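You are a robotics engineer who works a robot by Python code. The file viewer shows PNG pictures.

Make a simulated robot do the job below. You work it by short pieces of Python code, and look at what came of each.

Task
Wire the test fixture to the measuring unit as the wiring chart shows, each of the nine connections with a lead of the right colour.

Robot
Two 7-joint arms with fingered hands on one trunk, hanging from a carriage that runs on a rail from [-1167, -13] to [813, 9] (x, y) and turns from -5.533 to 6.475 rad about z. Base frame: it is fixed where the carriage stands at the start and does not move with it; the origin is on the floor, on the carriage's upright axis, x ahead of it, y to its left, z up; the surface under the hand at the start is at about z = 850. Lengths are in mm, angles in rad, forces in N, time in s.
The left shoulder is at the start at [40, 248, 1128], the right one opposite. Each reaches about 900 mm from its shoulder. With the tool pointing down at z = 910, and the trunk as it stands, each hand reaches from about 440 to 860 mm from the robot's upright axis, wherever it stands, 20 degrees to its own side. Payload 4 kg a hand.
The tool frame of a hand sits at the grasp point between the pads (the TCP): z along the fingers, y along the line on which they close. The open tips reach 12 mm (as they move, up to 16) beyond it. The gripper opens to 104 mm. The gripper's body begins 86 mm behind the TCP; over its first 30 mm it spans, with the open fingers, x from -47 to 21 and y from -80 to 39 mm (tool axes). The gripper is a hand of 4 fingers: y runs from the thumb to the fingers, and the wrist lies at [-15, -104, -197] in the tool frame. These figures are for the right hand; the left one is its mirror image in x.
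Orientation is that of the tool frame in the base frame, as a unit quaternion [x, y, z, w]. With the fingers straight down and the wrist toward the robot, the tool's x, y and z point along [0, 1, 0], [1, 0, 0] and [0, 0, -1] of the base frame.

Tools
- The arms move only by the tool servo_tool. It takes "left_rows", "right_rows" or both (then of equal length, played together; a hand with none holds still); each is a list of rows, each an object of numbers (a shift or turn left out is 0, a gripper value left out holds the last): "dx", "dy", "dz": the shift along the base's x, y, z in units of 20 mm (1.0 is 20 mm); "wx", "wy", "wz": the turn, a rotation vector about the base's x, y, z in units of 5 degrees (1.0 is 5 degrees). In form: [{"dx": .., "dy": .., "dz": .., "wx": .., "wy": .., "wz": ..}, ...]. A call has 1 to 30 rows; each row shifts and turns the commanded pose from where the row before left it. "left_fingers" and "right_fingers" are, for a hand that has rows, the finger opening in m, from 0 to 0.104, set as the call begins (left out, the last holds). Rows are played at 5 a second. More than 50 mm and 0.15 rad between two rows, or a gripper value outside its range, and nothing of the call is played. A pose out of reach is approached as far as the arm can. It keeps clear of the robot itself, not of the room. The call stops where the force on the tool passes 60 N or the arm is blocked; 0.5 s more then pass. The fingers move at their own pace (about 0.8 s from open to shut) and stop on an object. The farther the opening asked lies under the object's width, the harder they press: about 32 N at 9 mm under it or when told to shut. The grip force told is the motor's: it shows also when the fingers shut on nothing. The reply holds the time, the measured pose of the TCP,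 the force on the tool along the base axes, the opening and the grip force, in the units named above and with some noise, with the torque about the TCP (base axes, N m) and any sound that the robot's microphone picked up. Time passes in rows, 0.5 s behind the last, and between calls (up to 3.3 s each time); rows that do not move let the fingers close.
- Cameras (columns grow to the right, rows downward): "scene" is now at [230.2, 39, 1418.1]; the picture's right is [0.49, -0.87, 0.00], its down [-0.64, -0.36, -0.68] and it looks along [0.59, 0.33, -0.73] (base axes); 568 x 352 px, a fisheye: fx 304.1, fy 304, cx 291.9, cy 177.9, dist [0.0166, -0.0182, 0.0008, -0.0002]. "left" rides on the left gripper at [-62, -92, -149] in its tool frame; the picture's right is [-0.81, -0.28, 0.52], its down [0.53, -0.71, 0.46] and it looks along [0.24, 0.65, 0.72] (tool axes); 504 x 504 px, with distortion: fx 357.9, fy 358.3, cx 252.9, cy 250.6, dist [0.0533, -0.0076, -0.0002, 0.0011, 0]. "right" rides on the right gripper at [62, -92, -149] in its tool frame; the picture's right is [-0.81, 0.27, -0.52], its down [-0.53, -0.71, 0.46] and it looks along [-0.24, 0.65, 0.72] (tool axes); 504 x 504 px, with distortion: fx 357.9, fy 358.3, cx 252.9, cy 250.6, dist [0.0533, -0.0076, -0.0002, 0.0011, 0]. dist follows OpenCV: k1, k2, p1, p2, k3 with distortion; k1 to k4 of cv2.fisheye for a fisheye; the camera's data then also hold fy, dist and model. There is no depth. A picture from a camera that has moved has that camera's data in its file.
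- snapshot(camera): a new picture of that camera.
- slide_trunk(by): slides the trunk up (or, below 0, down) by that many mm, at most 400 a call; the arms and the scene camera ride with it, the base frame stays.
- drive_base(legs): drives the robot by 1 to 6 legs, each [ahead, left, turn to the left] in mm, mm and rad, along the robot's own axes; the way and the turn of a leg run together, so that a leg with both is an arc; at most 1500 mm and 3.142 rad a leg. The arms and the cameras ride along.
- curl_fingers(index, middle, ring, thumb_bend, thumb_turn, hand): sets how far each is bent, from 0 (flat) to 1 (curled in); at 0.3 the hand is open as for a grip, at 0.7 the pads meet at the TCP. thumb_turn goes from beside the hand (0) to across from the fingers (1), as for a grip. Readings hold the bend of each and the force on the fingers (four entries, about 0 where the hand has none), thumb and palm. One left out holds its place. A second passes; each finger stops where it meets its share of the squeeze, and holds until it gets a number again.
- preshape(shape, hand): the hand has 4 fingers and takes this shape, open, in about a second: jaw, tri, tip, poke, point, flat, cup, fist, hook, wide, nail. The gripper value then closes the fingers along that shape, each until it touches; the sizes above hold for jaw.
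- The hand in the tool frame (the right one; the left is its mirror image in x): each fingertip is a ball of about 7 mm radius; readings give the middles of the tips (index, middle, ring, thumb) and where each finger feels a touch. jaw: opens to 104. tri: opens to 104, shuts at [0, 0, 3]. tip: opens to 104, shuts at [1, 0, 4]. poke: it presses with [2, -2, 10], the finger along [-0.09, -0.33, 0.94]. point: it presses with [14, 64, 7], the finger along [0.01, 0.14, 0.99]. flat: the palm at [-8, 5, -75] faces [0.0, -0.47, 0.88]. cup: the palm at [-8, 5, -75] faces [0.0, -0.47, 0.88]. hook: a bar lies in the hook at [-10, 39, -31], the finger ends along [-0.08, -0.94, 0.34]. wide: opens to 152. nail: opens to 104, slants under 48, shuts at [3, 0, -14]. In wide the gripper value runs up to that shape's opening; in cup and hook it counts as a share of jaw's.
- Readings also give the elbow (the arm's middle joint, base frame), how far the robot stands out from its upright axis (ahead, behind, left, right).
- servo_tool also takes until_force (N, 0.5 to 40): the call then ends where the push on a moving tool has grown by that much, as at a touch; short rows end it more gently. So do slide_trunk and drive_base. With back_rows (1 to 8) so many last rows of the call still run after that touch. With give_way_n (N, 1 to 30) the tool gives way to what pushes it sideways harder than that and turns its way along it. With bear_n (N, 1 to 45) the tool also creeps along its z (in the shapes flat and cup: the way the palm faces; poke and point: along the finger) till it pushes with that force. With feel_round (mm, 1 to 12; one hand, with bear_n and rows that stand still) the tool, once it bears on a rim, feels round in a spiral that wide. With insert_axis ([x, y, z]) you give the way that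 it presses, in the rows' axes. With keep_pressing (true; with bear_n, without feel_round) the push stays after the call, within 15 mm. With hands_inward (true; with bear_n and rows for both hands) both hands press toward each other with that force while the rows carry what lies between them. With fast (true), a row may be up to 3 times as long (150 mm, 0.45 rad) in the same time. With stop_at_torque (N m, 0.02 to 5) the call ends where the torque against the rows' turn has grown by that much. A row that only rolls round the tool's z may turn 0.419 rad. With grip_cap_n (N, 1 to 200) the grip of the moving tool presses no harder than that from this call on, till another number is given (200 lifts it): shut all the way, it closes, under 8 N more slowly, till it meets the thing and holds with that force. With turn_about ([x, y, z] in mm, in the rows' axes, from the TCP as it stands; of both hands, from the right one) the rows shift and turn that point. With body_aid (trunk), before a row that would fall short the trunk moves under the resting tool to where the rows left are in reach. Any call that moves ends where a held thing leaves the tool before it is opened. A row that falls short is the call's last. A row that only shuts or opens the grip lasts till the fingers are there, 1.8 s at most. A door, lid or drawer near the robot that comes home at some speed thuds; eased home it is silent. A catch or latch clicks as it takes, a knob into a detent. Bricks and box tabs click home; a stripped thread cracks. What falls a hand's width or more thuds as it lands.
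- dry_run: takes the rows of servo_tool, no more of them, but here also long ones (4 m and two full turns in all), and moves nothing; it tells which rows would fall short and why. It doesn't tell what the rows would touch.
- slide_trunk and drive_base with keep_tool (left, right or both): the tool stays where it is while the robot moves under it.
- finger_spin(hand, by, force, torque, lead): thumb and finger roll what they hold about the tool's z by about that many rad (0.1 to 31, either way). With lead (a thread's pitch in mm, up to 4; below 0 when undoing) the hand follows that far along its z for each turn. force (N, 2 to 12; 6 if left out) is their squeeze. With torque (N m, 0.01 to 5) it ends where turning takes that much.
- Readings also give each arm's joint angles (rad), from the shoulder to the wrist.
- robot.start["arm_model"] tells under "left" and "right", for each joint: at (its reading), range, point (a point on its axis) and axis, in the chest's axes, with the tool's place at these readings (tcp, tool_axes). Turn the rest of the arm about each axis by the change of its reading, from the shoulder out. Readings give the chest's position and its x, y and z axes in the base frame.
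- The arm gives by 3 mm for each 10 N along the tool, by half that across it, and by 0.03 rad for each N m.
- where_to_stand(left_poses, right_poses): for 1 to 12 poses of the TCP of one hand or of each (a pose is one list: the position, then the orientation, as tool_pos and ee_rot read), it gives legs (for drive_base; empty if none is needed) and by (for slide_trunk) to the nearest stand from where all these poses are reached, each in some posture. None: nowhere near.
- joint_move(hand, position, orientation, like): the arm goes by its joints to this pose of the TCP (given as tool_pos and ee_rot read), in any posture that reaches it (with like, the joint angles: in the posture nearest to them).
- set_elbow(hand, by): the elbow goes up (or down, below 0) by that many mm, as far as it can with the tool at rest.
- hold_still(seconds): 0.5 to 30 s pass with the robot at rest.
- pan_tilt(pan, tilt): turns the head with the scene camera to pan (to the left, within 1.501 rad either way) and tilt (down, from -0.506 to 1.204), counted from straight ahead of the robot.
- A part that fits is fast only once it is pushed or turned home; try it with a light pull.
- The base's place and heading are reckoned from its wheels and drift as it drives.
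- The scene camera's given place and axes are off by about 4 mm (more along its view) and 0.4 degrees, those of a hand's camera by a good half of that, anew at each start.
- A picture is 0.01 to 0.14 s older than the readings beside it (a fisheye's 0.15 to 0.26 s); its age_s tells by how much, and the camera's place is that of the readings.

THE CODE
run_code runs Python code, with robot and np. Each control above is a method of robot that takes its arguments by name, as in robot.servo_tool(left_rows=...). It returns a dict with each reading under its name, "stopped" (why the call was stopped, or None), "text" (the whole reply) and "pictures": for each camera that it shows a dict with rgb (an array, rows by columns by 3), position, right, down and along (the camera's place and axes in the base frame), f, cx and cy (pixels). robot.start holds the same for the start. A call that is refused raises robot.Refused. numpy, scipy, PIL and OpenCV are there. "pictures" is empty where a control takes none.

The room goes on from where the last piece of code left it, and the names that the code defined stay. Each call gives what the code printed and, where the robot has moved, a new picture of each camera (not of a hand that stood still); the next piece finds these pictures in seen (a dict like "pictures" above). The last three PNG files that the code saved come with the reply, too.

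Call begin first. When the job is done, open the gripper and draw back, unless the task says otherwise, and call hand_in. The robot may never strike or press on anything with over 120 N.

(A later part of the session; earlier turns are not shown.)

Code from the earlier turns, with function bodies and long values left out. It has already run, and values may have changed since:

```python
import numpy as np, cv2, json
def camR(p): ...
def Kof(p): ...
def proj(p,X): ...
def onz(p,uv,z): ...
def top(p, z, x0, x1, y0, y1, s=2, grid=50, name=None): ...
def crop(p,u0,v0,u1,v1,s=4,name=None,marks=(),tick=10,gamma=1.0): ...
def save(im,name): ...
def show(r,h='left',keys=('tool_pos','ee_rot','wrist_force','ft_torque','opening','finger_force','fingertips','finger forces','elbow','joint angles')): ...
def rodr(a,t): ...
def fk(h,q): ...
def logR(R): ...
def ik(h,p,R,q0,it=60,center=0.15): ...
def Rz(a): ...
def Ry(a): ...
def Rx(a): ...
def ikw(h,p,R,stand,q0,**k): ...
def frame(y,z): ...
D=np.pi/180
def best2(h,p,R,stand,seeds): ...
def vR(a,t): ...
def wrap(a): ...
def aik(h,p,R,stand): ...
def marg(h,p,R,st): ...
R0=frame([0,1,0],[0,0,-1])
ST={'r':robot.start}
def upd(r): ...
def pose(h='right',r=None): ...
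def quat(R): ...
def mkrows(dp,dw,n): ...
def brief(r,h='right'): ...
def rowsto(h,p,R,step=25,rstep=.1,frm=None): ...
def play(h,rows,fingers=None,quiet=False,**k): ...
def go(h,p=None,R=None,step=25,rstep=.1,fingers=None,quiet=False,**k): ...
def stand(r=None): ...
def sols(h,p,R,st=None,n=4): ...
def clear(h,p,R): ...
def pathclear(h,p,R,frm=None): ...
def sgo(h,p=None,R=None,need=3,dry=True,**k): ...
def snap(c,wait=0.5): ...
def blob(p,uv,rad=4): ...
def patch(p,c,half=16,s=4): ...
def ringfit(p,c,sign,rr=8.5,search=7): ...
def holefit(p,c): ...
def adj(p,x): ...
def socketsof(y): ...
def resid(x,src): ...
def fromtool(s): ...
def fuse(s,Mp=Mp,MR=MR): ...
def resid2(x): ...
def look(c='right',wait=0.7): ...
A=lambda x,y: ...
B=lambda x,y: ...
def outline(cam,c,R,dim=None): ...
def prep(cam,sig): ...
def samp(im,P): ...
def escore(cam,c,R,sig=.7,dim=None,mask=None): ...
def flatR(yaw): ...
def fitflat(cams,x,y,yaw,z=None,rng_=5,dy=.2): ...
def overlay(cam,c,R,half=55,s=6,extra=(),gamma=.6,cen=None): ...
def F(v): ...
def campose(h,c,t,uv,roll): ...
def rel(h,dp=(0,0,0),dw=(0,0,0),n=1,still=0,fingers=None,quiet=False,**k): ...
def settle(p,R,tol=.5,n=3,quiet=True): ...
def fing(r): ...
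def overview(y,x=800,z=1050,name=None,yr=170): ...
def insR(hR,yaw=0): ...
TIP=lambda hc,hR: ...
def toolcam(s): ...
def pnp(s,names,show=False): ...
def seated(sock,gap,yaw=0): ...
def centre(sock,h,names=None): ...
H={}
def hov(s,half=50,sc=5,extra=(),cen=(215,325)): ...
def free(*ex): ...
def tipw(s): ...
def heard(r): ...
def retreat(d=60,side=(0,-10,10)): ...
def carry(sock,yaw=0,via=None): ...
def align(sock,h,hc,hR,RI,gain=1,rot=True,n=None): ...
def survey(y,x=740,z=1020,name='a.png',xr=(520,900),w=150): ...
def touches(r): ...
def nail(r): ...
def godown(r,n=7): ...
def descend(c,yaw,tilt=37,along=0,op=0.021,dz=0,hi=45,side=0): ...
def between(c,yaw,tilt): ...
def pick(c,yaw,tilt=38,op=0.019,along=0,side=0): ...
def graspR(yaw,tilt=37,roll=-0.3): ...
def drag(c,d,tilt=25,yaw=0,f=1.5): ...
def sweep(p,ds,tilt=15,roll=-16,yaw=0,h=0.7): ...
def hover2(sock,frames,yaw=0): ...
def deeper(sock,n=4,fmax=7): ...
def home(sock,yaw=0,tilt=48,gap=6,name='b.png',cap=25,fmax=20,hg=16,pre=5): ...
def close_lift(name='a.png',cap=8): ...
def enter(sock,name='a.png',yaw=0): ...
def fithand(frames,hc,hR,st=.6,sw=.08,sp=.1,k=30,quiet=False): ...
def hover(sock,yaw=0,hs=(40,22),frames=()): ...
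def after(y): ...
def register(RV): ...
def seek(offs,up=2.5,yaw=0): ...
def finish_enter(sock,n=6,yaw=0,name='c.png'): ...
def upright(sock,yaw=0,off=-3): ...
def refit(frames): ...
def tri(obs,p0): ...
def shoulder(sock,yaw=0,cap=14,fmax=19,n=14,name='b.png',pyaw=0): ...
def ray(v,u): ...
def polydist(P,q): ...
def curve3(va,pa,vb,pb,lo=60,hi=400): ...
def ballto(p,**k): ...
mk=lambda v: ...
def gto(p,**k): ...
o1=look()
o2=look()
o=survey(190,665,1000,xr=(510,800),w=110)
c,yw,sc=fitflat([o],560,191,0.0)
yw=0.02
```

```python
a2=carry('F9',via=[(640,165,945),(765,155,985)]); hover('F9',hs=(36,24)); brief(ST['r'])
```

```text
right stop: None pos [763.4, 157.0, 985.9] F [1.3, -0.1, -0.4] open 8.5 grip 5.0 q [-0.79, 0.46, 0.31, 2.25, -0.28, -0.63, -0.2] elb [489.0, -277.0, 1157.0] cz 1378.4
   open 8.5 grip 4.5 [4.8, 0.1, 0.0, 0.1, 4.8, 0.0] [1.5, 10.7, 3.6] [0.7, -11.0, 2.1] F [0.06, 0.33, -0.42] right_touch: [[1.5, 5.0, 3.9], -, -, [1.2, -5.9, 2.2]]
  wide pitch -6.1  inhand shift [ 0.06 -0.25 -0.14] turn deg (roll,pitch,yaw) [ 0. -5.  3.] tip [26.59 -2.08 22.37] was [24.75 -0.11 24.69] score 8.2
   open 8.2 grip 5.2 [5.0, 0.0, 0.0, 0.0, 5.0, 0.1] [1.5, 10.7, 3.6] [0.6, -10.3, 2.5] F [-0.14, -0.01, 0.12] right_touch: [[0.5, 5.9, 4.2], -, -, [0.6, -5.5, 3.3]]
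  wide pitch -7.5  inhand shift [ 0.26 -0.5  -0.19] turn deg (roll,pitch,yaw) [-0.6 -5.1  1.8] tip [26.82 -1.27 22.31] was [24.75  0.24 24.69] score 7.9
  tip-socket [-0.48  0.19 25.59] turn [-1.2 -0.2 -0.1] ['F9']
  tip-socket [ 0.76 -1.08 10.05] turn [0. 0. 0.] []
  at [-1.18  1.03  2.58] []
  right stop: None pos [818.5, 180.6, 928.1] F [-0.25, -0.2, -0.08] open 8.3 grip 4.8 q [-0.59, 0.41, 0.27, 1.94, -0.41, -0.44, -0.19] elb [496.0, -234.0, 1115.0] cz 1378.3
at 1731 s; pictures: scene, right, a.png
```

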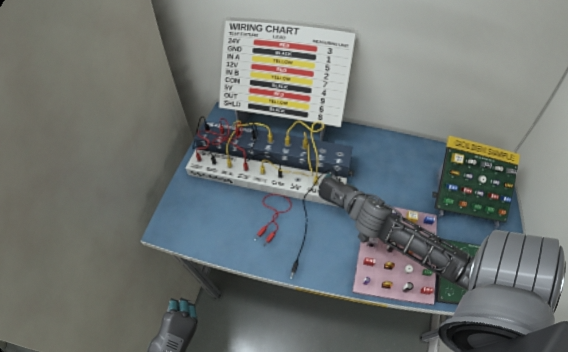

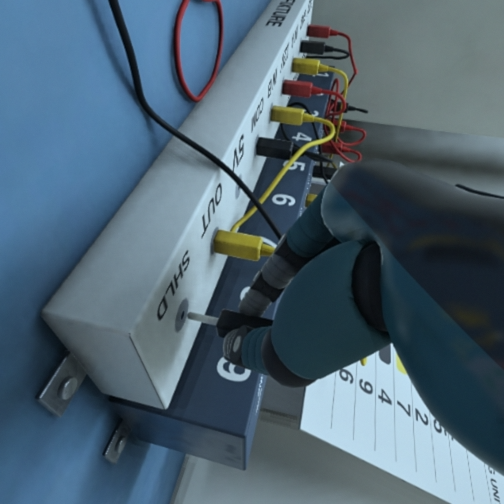

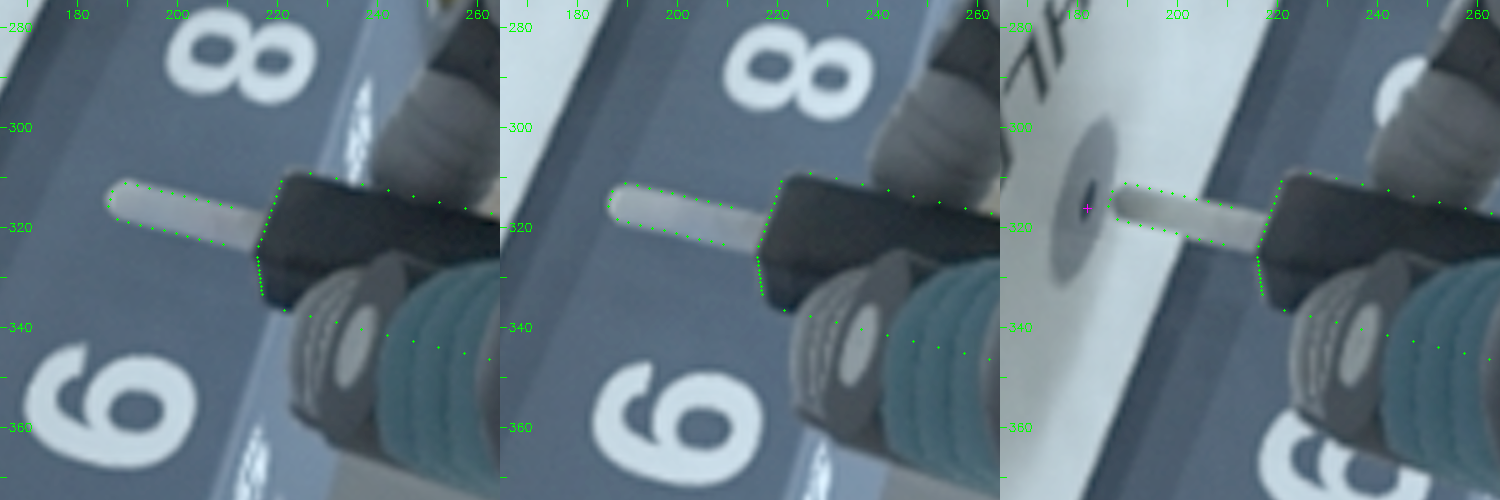

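```python
H['e']=np.array([-0.6,0.35,2.6]); ok=enter('F9')
if ok: ok=home('F9',tilt=48,gap=7,pre=3,hg=17)
print(ok)
```

```text
Fz [0.1, 2.53] Fy [-0.38, -0.03]
   open 9.3 grip 11.1 [10.8, 0.0, 0.1, 0.0, 10.5, 0.1] [1.5, 10.7, 3.6] [0.2, -10.0, 2.7] F [-0.33, -0.03, 2.53] right_touch: [[1.7, 6.8, 3.5], -, -, [1.3, -4.5, 2.8]]
  grip pt [-2.7  1.1 30.9] EARLY
False
at 1734 s; pictures: scene, right, a.png
```

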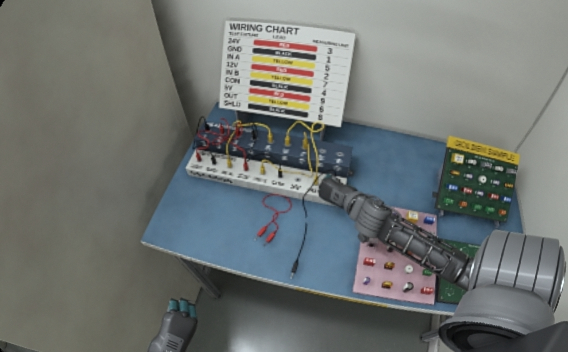

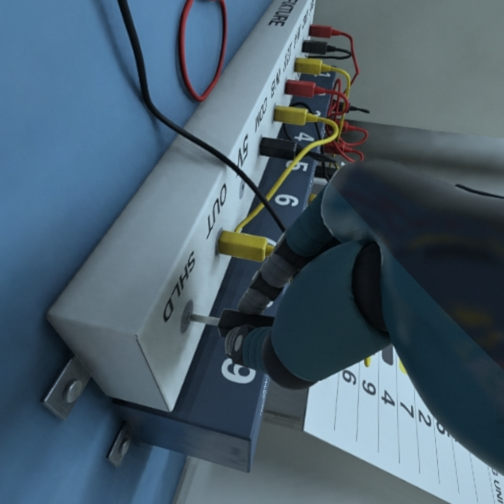

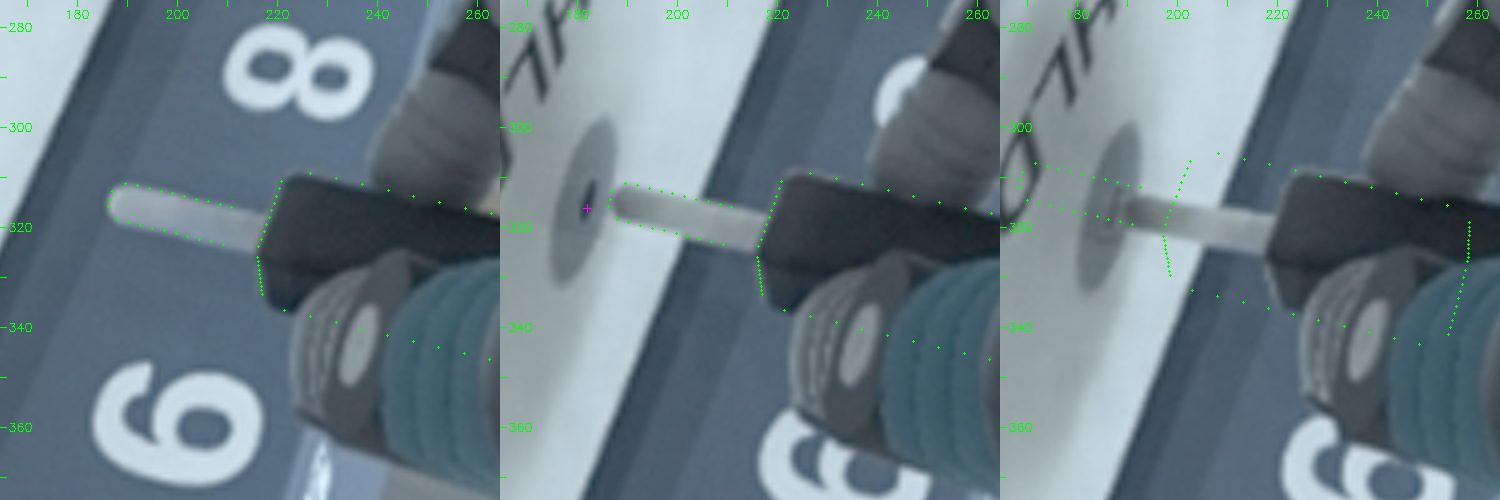

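```python
ok=seek([(-2,0.2),(-3.3,0.2),(-4.6,0.2),(-1,0.2)],up=3); print(ok)
s=look(); save(crop(s,165,295,235,345,s=10,gamma=.6),'a.png')
```

```text
try -2 0.2 [0.35, -0.39, -0.07]
     deeper [-0.16, -0.3, -0.2]
True
at 1739 s; pictures: scene, right, a.png
```

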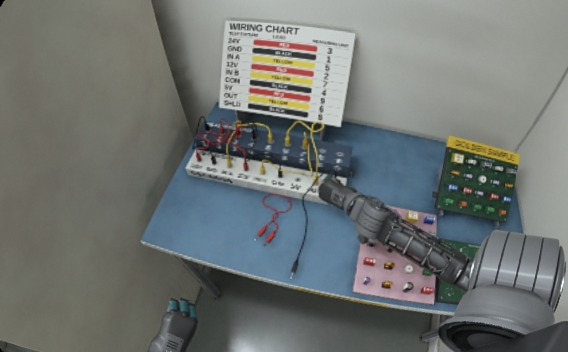

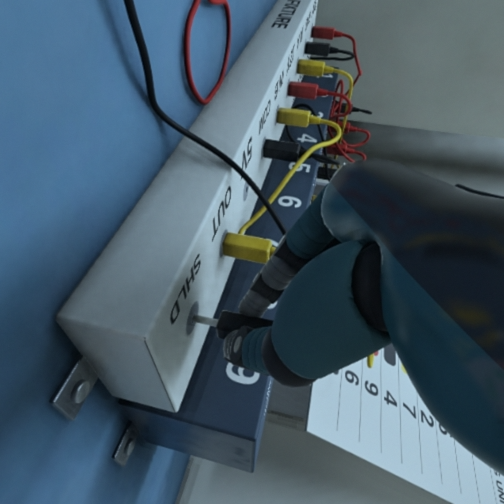

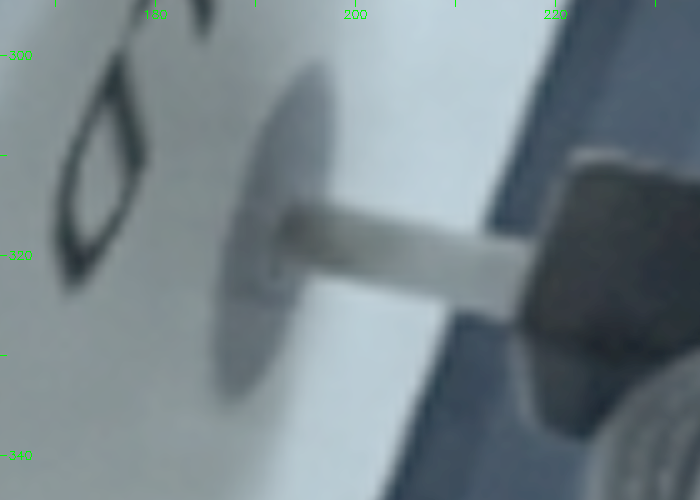

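```python
finish_enter('F9',n=7)
```

```text
Fz [0.45, 1.7, 2.72, 3.19, 2.61, 3.03, 3.23] Fy [-0.21, -0.21, -0.15, -0.36, -0.1, -0.04, -1.38]
   open 5.8 grip 11.3 [9.8, 0.0, 0.0, 0.1, 11.1, 0.0] [0.7, 10.9, 4.0] [1.2, -10.9, 3.4] F [0.49, -1.38, 3.23] right_touch: [[0.7, 7.6, 3.0], -, -, [1.0, -5.4, 2.6]]
  grip pt [-4.2 -0.2 19.9]
at 1747 s; pictures: scene, right, c.png
```

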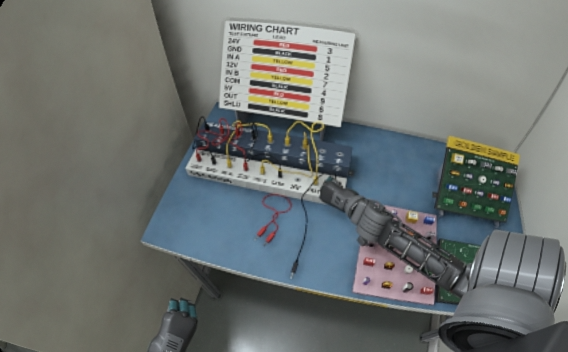

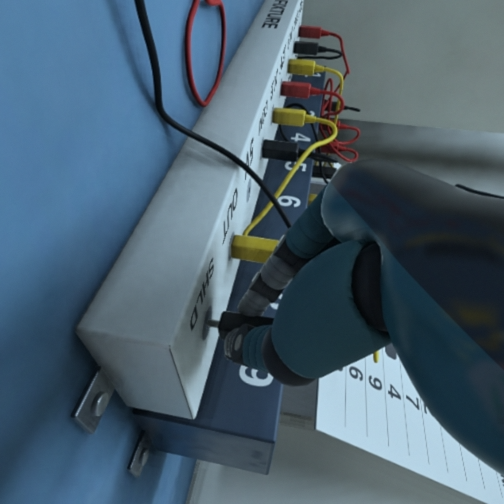

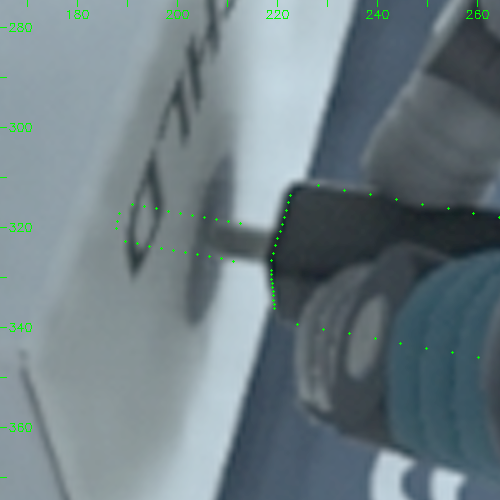

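```python
ok=home('F9',tilt=48,gap=7,pre=3,hg=17); print(ok)
```

```text
centre by [4.9 0.3 4.2] [-2.2 16.4  0.9]
  grip point [ 0.   0.3 23.4] []
   open 5.5 grip 24.9 [23.4, 0.0, 0.1, 0.0, 23.3, 0.1] [1.1, 9.9, 3.6] [0.1, -9.7, 3.1] F [0.27, 0.02, -0.14] right_touch: [[1.2, 5.9, 4.4], -, -, [-1.1, -5.3, 3.2]]
    2.5 [-0.61 -0.78  2.76] dh -0.0 [1.1, 9.9, 3.6] [-0.6, -9.6, 2.7] 
    5.0 [-1.95 -1.85  6.68] dh 0.8 [1.1, 9.9, 3.6] [-0.6, -9.6, 2.7] 
    6.5 [-0.65 -0.7   7.06] dh 0.7 [1.1, 9.9, 3.6] [-0.6, -9.6, 2.7] 
    8.0 [-0.53 -0.05  7.88] dh 0.3 [1.1, 9.9, 3.6] [-0.6, -9.6, 2.7] 
    9.5 [-1.12 -0.35 10.04] dh -0.0 [1.1, 9.9, 3.6] [-0.6, -9.6, 2.7] 
    11.0 [-1.31 -1.33 10.98] dh -0.2 [1.1, 9.9, 3.6] [-0.6, -9.6, 2.7] 
    12.5 [0.18 0.23 7.83] dh -0.1 [1.1, 9.9, 3.6] [-0.6, -9.6, 2.7] heard: snap
    14.0 [ 0.25 -0.97  9.31] dh -0.2 [1.1, 9.9, 3.6] [-0.6, -9.6, 2.7] 
    15.5 [ 0.15 -0.25  9.91] dh -0.4 [1.1, 9.9, 3.6] [-0.6, -9.6, 2.7] 
    17.0 [-0.62 -1.   13.13] dh -0.5 [1.1, 9.9, 3.6] [-0.6, -9.6, 2.7] 
SNAP
True
at 1768 s; pictures: scene, right, b.png
```

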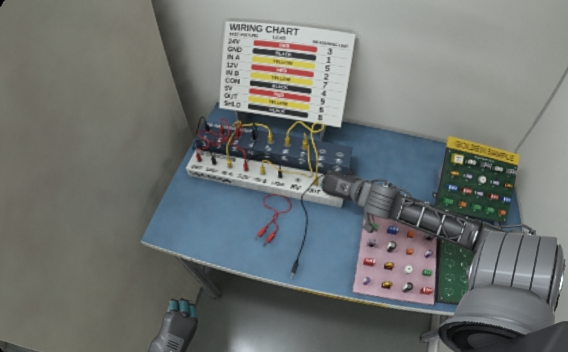

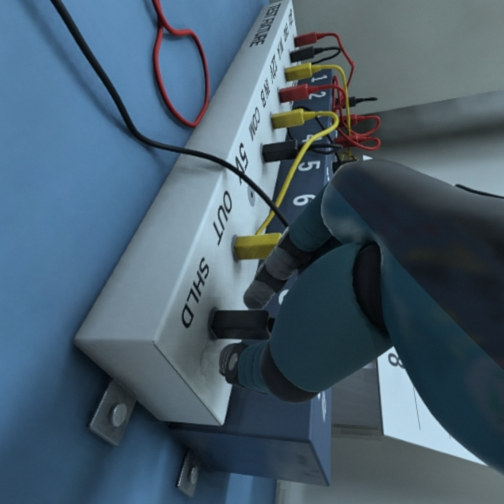

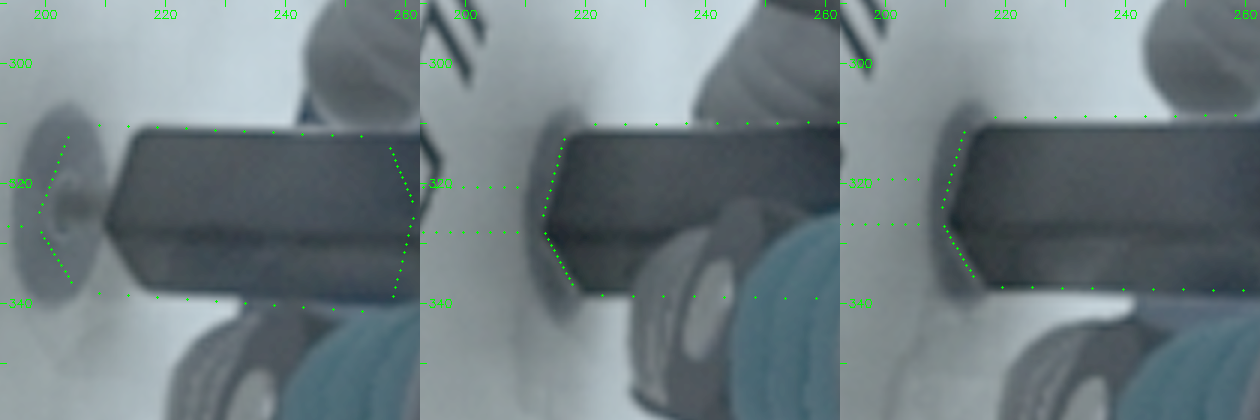

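```python
ok=retreat(side=(0,-5,15)); print(ok); s=look(); save(s['rgb'],'b.png')
sgo('right',(750,175,1020),Ry(-28*D)@R0,quiet=True,until_force=6)
o=survey(215,675,1000,xr=(510,830),w=110); brief(ST['r'])
```

```text
True
  right stop: None pos [674.3, 215.8, 997.7] F [0.26, 0.2, -0.07] open 21.4 grip 0.2 q [-0.1, 1.16, -0.22, 2.16, 0.79, -1.38, 0.14] elb [696.0, -145.0, 1242.0] cz 1379.9
at 1777 s; pictures: scene, right, b.png, a.png
```

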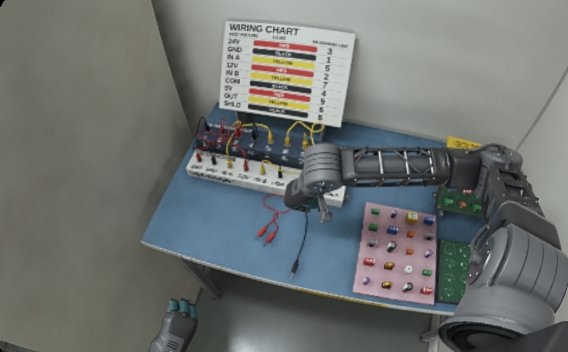

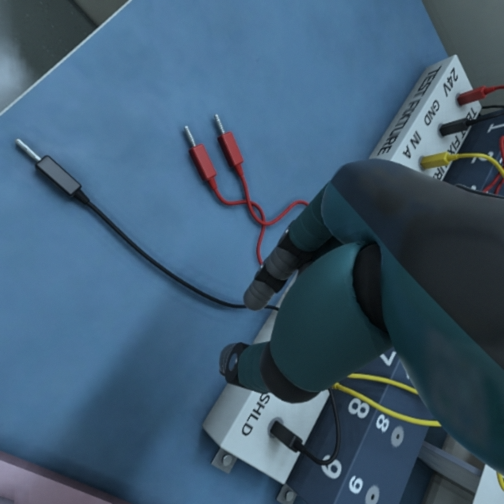

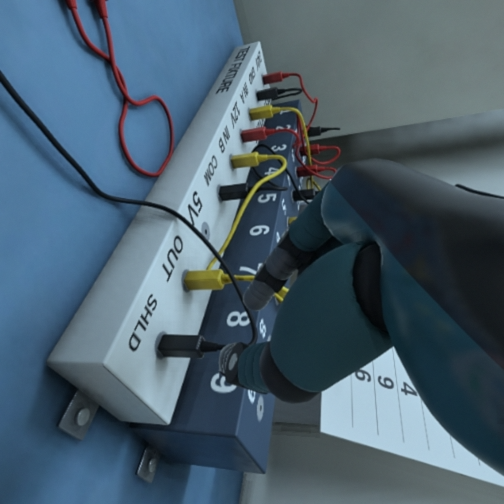

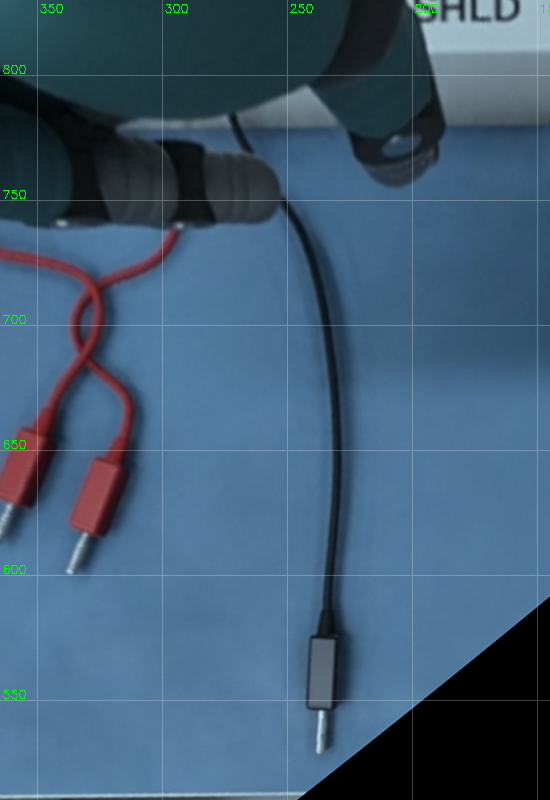

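```python
c,yw,sc=fitflat([o],561,235.5,-0.05); print(c,yw,sc); yw=-0.05
sgo('right',(c[0]+55,c[1],955),Ry(20*D)@R0,quiet=True,until_force=6); brief(ST['r'])
pick(c,yw,37,op=0.020,along=-1); brief(ST['r']); save(H['im0'],'a.png')
```

```text
[561.28281162 237.54588453 856.5       ] 0.01629386824670379 6.353354901442262
  right stop: None pos [617.2, 238.7, 955.5] F [0.3, -0.6, 0.0] open 21.4 grip 0.0 q [-0.51, 0.97, 0.12, 2.0, 1.36, -0.82, -0.18] elb [646.0, -209.0, 1208.0] cz 1379.9
target [564.6 237.4 861.8] at [563.4, 236.6, 861.4]
   open 18.4 grip 0.2 [2.8, 0.1, 0.0, 0.1, 1.3, 0.0] [-0.7, 17.6, 3.4] [0.9, -18.2, 3.4] F [-1.28, -0.03, 2.7] right_touch: [[-4.3, 17.8, 11.7], -, -, [-5.1, -20.9, 11.7]]
   open 20.2 grip 0.0 [2.1, 0.0, 0.0, 0.0, 3.0, 0.0] [0.6, 10.8, 2.0] [1.8, -12.8, 2.4] F [-0.77, 0.04, 2.55] right_touch: [[1.4, 5.6, 2.2], -, -, [-0.8, -9.8, 4.1]]
  refit [ 0.6 -1.6  0. ] 0.03
  hc [-0.9 -1.6  6.6]
  right stop: None pos [565.8, 237.2, 862.5] F [0.19, 0.16, 2.54] open 20.4 grip 0.0 q [-0.37, 0.74, -0.07, 1.7, 1.6, -0.83, -0.46] elb [595.0, -184.0, 1141.0] cz 1379.9
at 1793 s; pictures: scene, right, a.png
```

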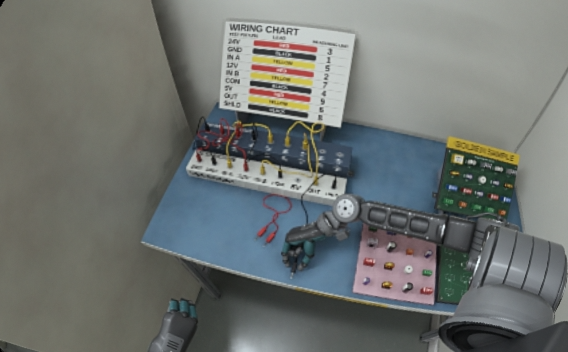

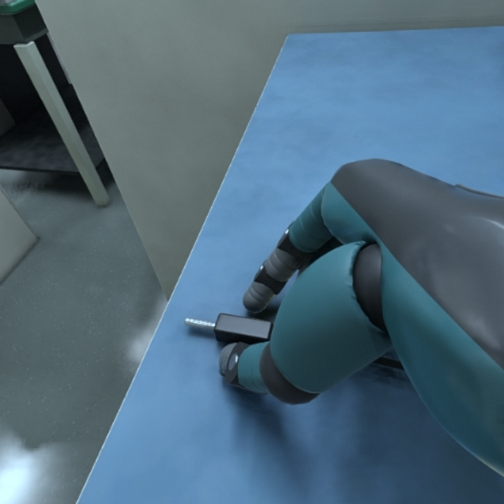

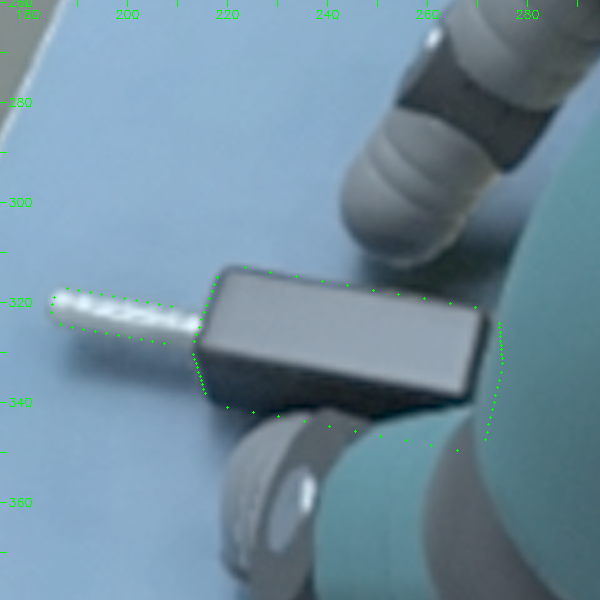

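```python
rel('right',(0,0,.4),quiet=True)
close_lift()
```

```text
open 6.5 grip 3.2 [5.1, 0.0, 0.0, 0.0, 5.4, 0.0] [0.1, 9.9, 4.3] [1.1, -13.1, 3.1] F [0.25, -0.77, 2.43] right_touch: [[-0.3, 5.0, 5.2], -, -, [-0.3, -8.4, 5.3]]
   open 6.8 grip 4.9 [5.5, 0.0, 0.1, 0.1, 5.6, 0.0] [0.1, 9.9, 4.3] [1.1, -13.1, 3.1] F [0.06, -0.08, 0.04] right_touch: [[0.7, 5.5, 4.1], -, -, [0.9, -7.3, 2.8]]
  wide pitch 0.1  inhand shift [ 0.13  0.78 -0.44] turn deg (roll,pitch,yaw) [2.  0.3 2. ] tip [25.25 -3.19 25.98] was [25.27 -2.7  26.36] score 6.7
  grip point in plug frame [-0.3  0.8  2.8]
at 1798 s; pictures: scene, right, a.png
```

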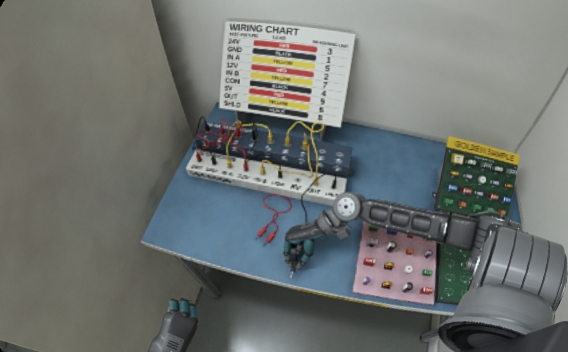

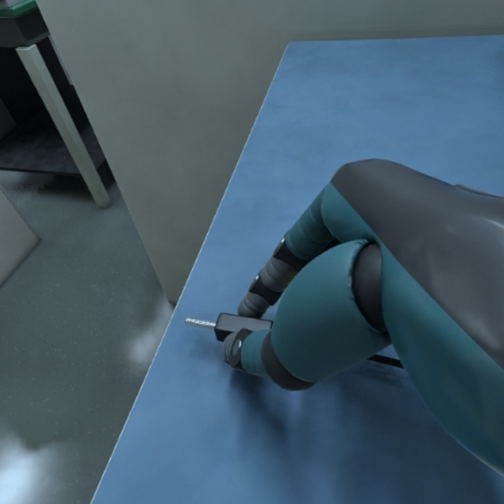

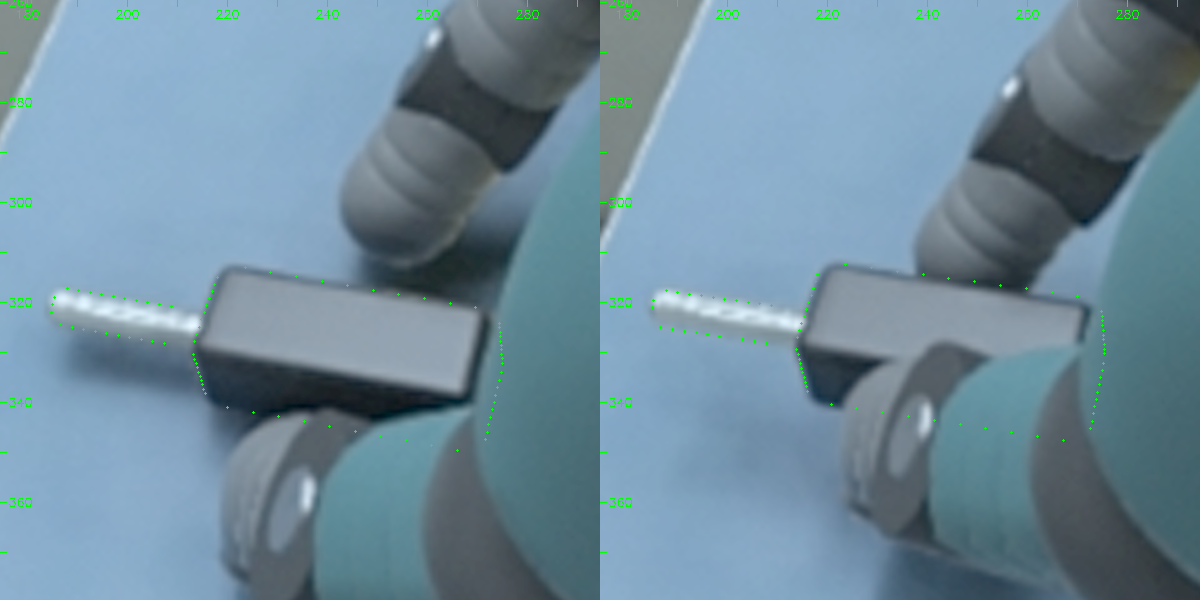

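```python
RI=insR(H['hR'])
sgo('right',(620,215,975),Ry(10*D)@R0,step=12,rstep=.07,quiet=True)
sgo('right',(740,200,1050),RI,step=12,rstep=.07,quiet=True); f0=look(); brief(ST['r']); l0=look('left',0)
sgo('right',(820,205,1040),RI,step=12,rstep=.07,quiet=True); f1=look(); l1=look('left',0); brief(ST['r']); fing(ST['r'])
refit([f0,f1])
save(np.hstack([f0['rgb'],f1['rgb'],hov(f1,half=42,sc=6)]),'a.png')
save(np.hstack([crop(l,220,0,480,260,s=3) for l in (l0,l1)]),'b.png')
```

```text
right stop: stopped in row 5 (right hand): the held thing left the tool; the commanded pose is now the measured one pos [580.6, 229.9, 898.7] F [-0.5, -0.2, 0.0] open 0.0 grip 5.9 q [-0.46, 0.84, 0.0, 1.87, 1.47, -0.78, -0.31] elb [616.0, -206.0, 1176.0] cz 1379.9
  right stop: None pos [740.3, 201.4, 1050.9] F [0.24, -0.18, -0.24] open 0.0 grip 10.7 q [-0.76, 0.74, 0.26, 2.4, -0.24, -0.9, 0.04] elb [571.0, -266.0, 1191.0] cz 1379.4
  right stop: None pos [819.6, 204.7, 1040.6] F [-0.09, -0.3, 0.07] open 0.0 grip 10.7 q [-0.74, 0.83, 0.37, 2.2, -0.08, -0.73, 0.03] elb [605.0, -254.0, 1204.0] cz 1379.4
   open 0.0 grip 10.7 [0.0, 0.0, 0.1, 0.1, 0.1, 0.1] [3.7, 3.2, 3.6] [0.2, -6.2, 2.5] F [-0.09, -0.3, 0.07]
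  wide pitch -9.1  inhand shift [ 0.11 -1.04  0.05] turn deg (roll,pitch,yaw) [ 0.7 -9.1 10.5] tip [28.16 -9.68 21.98] was [25.27 -2.6  26.36] score 4.1
at 1807 s; pictures: scene, right, a.png, b.png
```

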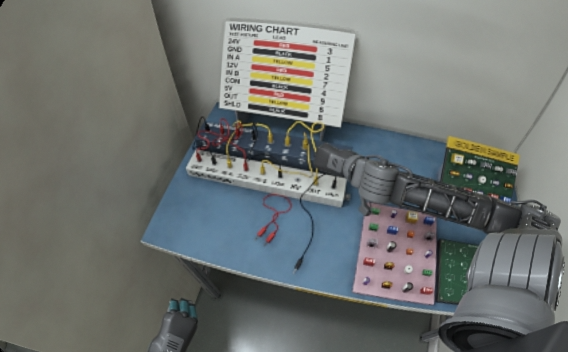

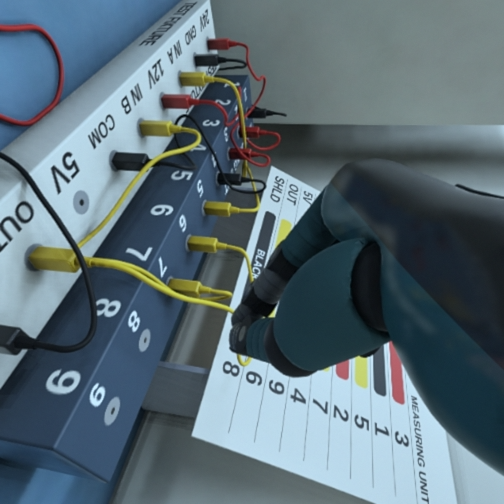

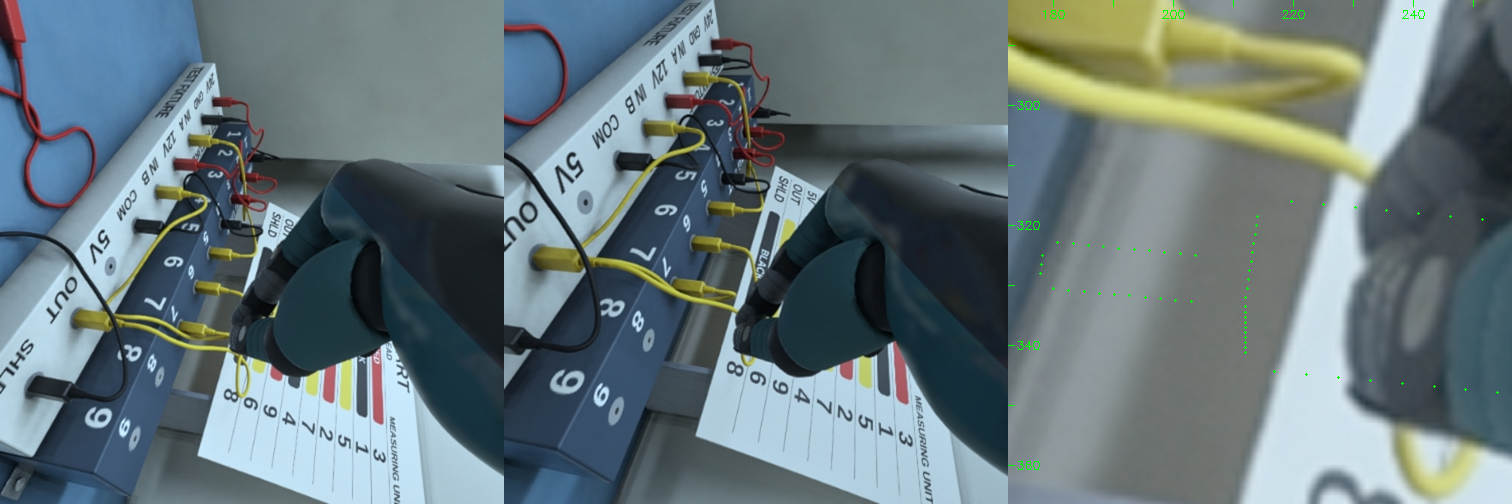

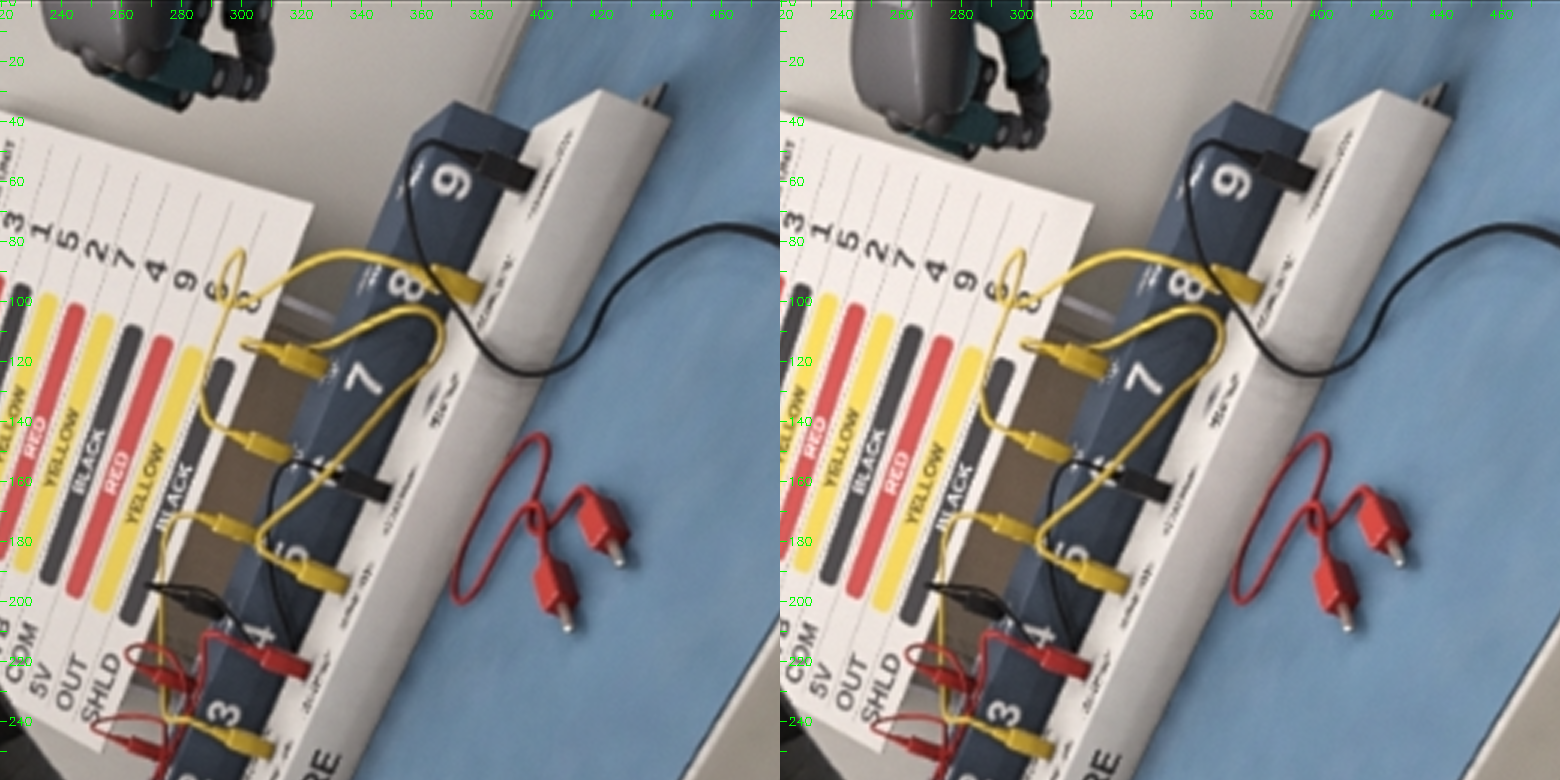

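```python
r=rel('right',n=2,fingers=0.021,grip_cap_n=8,quiet=True)
sgo('right',(750,205,1040),Ry(-28*D)@R0,quiet=True,until_force=6)
o=survey(205,675,1000,xr=(510,830),w=110); brief(ST['r'])
```

```text
right stop: None pos [676.4, 203.3, 999.4] F [-0.15, -0.11, 0.38] open 22.2 grip 0.1 q [-0.14, 1.25, -0.23, 2.17, 0.83, -1.31, 0.18] elb [708.0, -149.0, 1272.0] cz 1382.9
at 1814 s; pictures: scene, right, a.png
```

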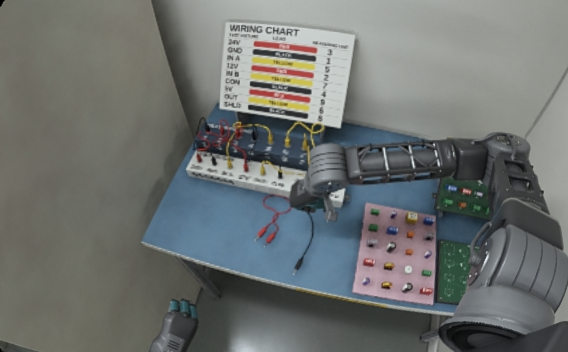

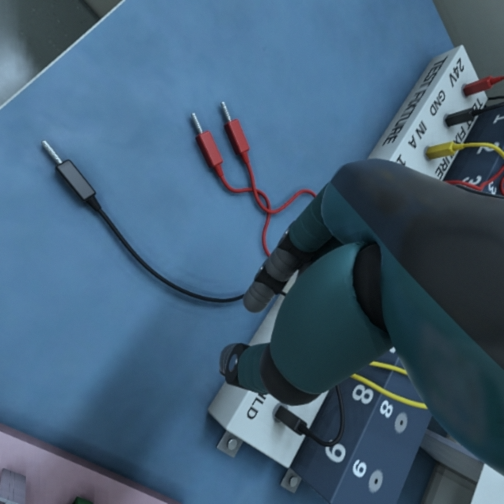

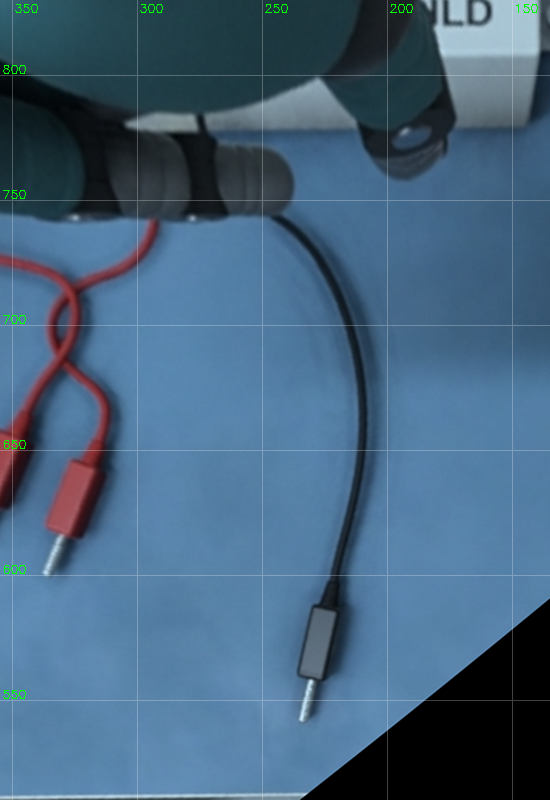

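```python
c,yw,sc=fitflat([o],573,227.5,-0.22,dy=.1); print(c,yw,sc)
c=np.array([573.5,227.6,856.5]); yw=-0.21
sgo('right',(c[0]+50,c[1]-8,955),Rz(yw*.6)@Ry(20*D)@R0,quiet=True,until_force=6); brief(ST['r'])
pick(c,yw,37,op=0.019,along=-1); brief(ST['r']); save(H['im0'],'a.png')
```

```text
[573.57679091 228.98872291 856.5       ] -0.15517981615319956 6.2432226586847985
  right stop: None pos [623.2, 219.7, 954.2] F [-0.1, 0.4, -0.4] open 22.2 grip 0.1 q [-0.7, 1.04, 0.21, 2.06, 1.31, -0.66, -0.01] elb [651.0, -226.0, 1238.0] cz 1380.2
target [576.8 226.9 861.8] at [577.7, 226.9, 863.3]
   open 18.2 grip 0.1 [0.1, 0.1, 0.0, 0.0, 0.6, 0.0] [0.2, 15.9, 3.9] [0.9, -17.8, 3.1] F [0.18, -0.09, 0.5] right_touch: [-, -, -, [-6.5, -19.1, 12.1]]
  refit [ 0.5 -0.3  0. ] -0.006
  hc [-0.9 -0.4  6.8]
  right stop: None pos [577.6, 226.9, 863.1] F [0.07, -0.22, 0.18] open 21.1 grip 0.1 q [-0.48, 0.8, -0.05, 1.76, 1.62, -0.64, -0.35] elb [605.0, -208.0, 1165.0] cz 1380.2
at 1826 s; pictures: scene, right, a.png
```

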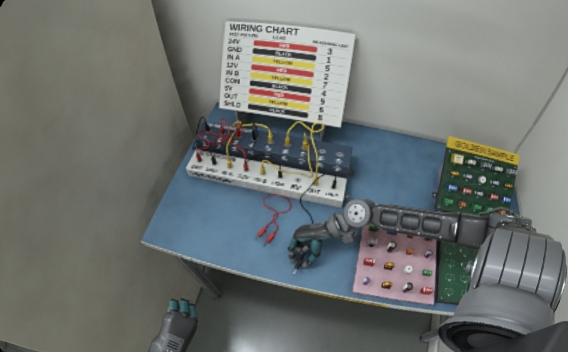

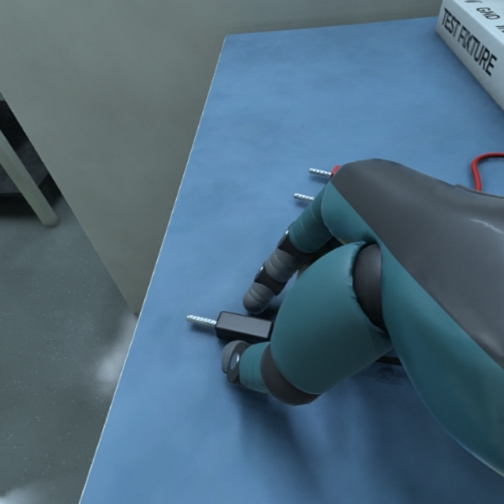

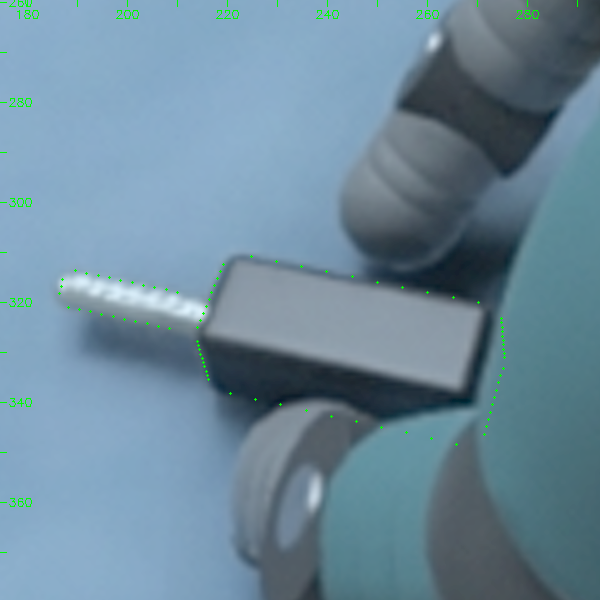

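```python
r=rel('right',(0,0,-.9),still=3,quiet=True); fing(r)
between(H['c'],H['yaw'],37)
close_lift()
L=[H['im1']]
for i in range(2):
    r=rel('right',(2,0,10),n=4,still=2,quiet=True); fing(r)
    if r['stopped']: break
    L.append(hov(look(),60,5,cen=(235,320)))
save(np.hstack(L),'a.png')
```

```text
open 20.9 grip 0.1 [1.2, 0.0, 0.1, 0.0, 0.2, 0.0] [0.2, 15.9, 3.9] [0.7, -17.3, 3.0] F [-0.11, -0.27, 2.03] right_touch: [[-5.3, 17.3, 11.8], -, -, -]
  refit [-0.3 -1.3  0. ] 0.012
  hc [-0.1 -1.4  5.6]
   open 7.3 grip 4.0 [3.2, 0.0, 0.0, 0.1, 4.8, 0.1] [0.5, 11.2, 4.6] [1.3, -11.9, 2.4] F [0.0, -0.71, 1.8] right_touch: [[0.6, 6.4, 3.9], -, -, [-0.5, -7.6, 6.5]]
   open 5.3 grip 4.4 [5.0, 0.1, 0.0, 0.0, 4.9, 0.1] [0.5, 11.2, 4.6] [1.3, -11.9, 2.4] F [0.01, 0.1, -0.41] right_touch: [[0.6, 6.5, 4.7], -, -, [1.5, -6.9, 4.3]]
  wide pitch 1.5  inhand shift [ 0.16 -0.28  0.07] turn deg (roll,pitch,yaw) [2.1 1.1 2.5] tip [25.75 -2.43 25.95] was [26.05 -0.61 25.43] score 6.6
  grip point in plug frame [-0.7 -0.3  2.3]
   open 5.2 grip 5.2 [5.0, 0.0, 0.0, 0.0, 4.9, 0.1] [0.5, 11.2, 4.6] [1.3, -11.9, 2.4] F [-0.2, -0.23, -0.45] right_touch: [[1.0, 6.5, 3.9], -, -, [1.0, -5.9, 4.7]]
   open 5.2 grip 4.8 [4.9, 0.1, 0.1, 0.0, 4.9, 0.1] [0.5, 11.2, 4.6] [1.3, -11.9, 2.4] F [0.04, 0.34, -0.46] right_touch: [[0.8, 5.6, 4.1], -, -, [1.5, -5.2, 4.1]]
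at 1837 s; pictures: scene, right, a.png
```

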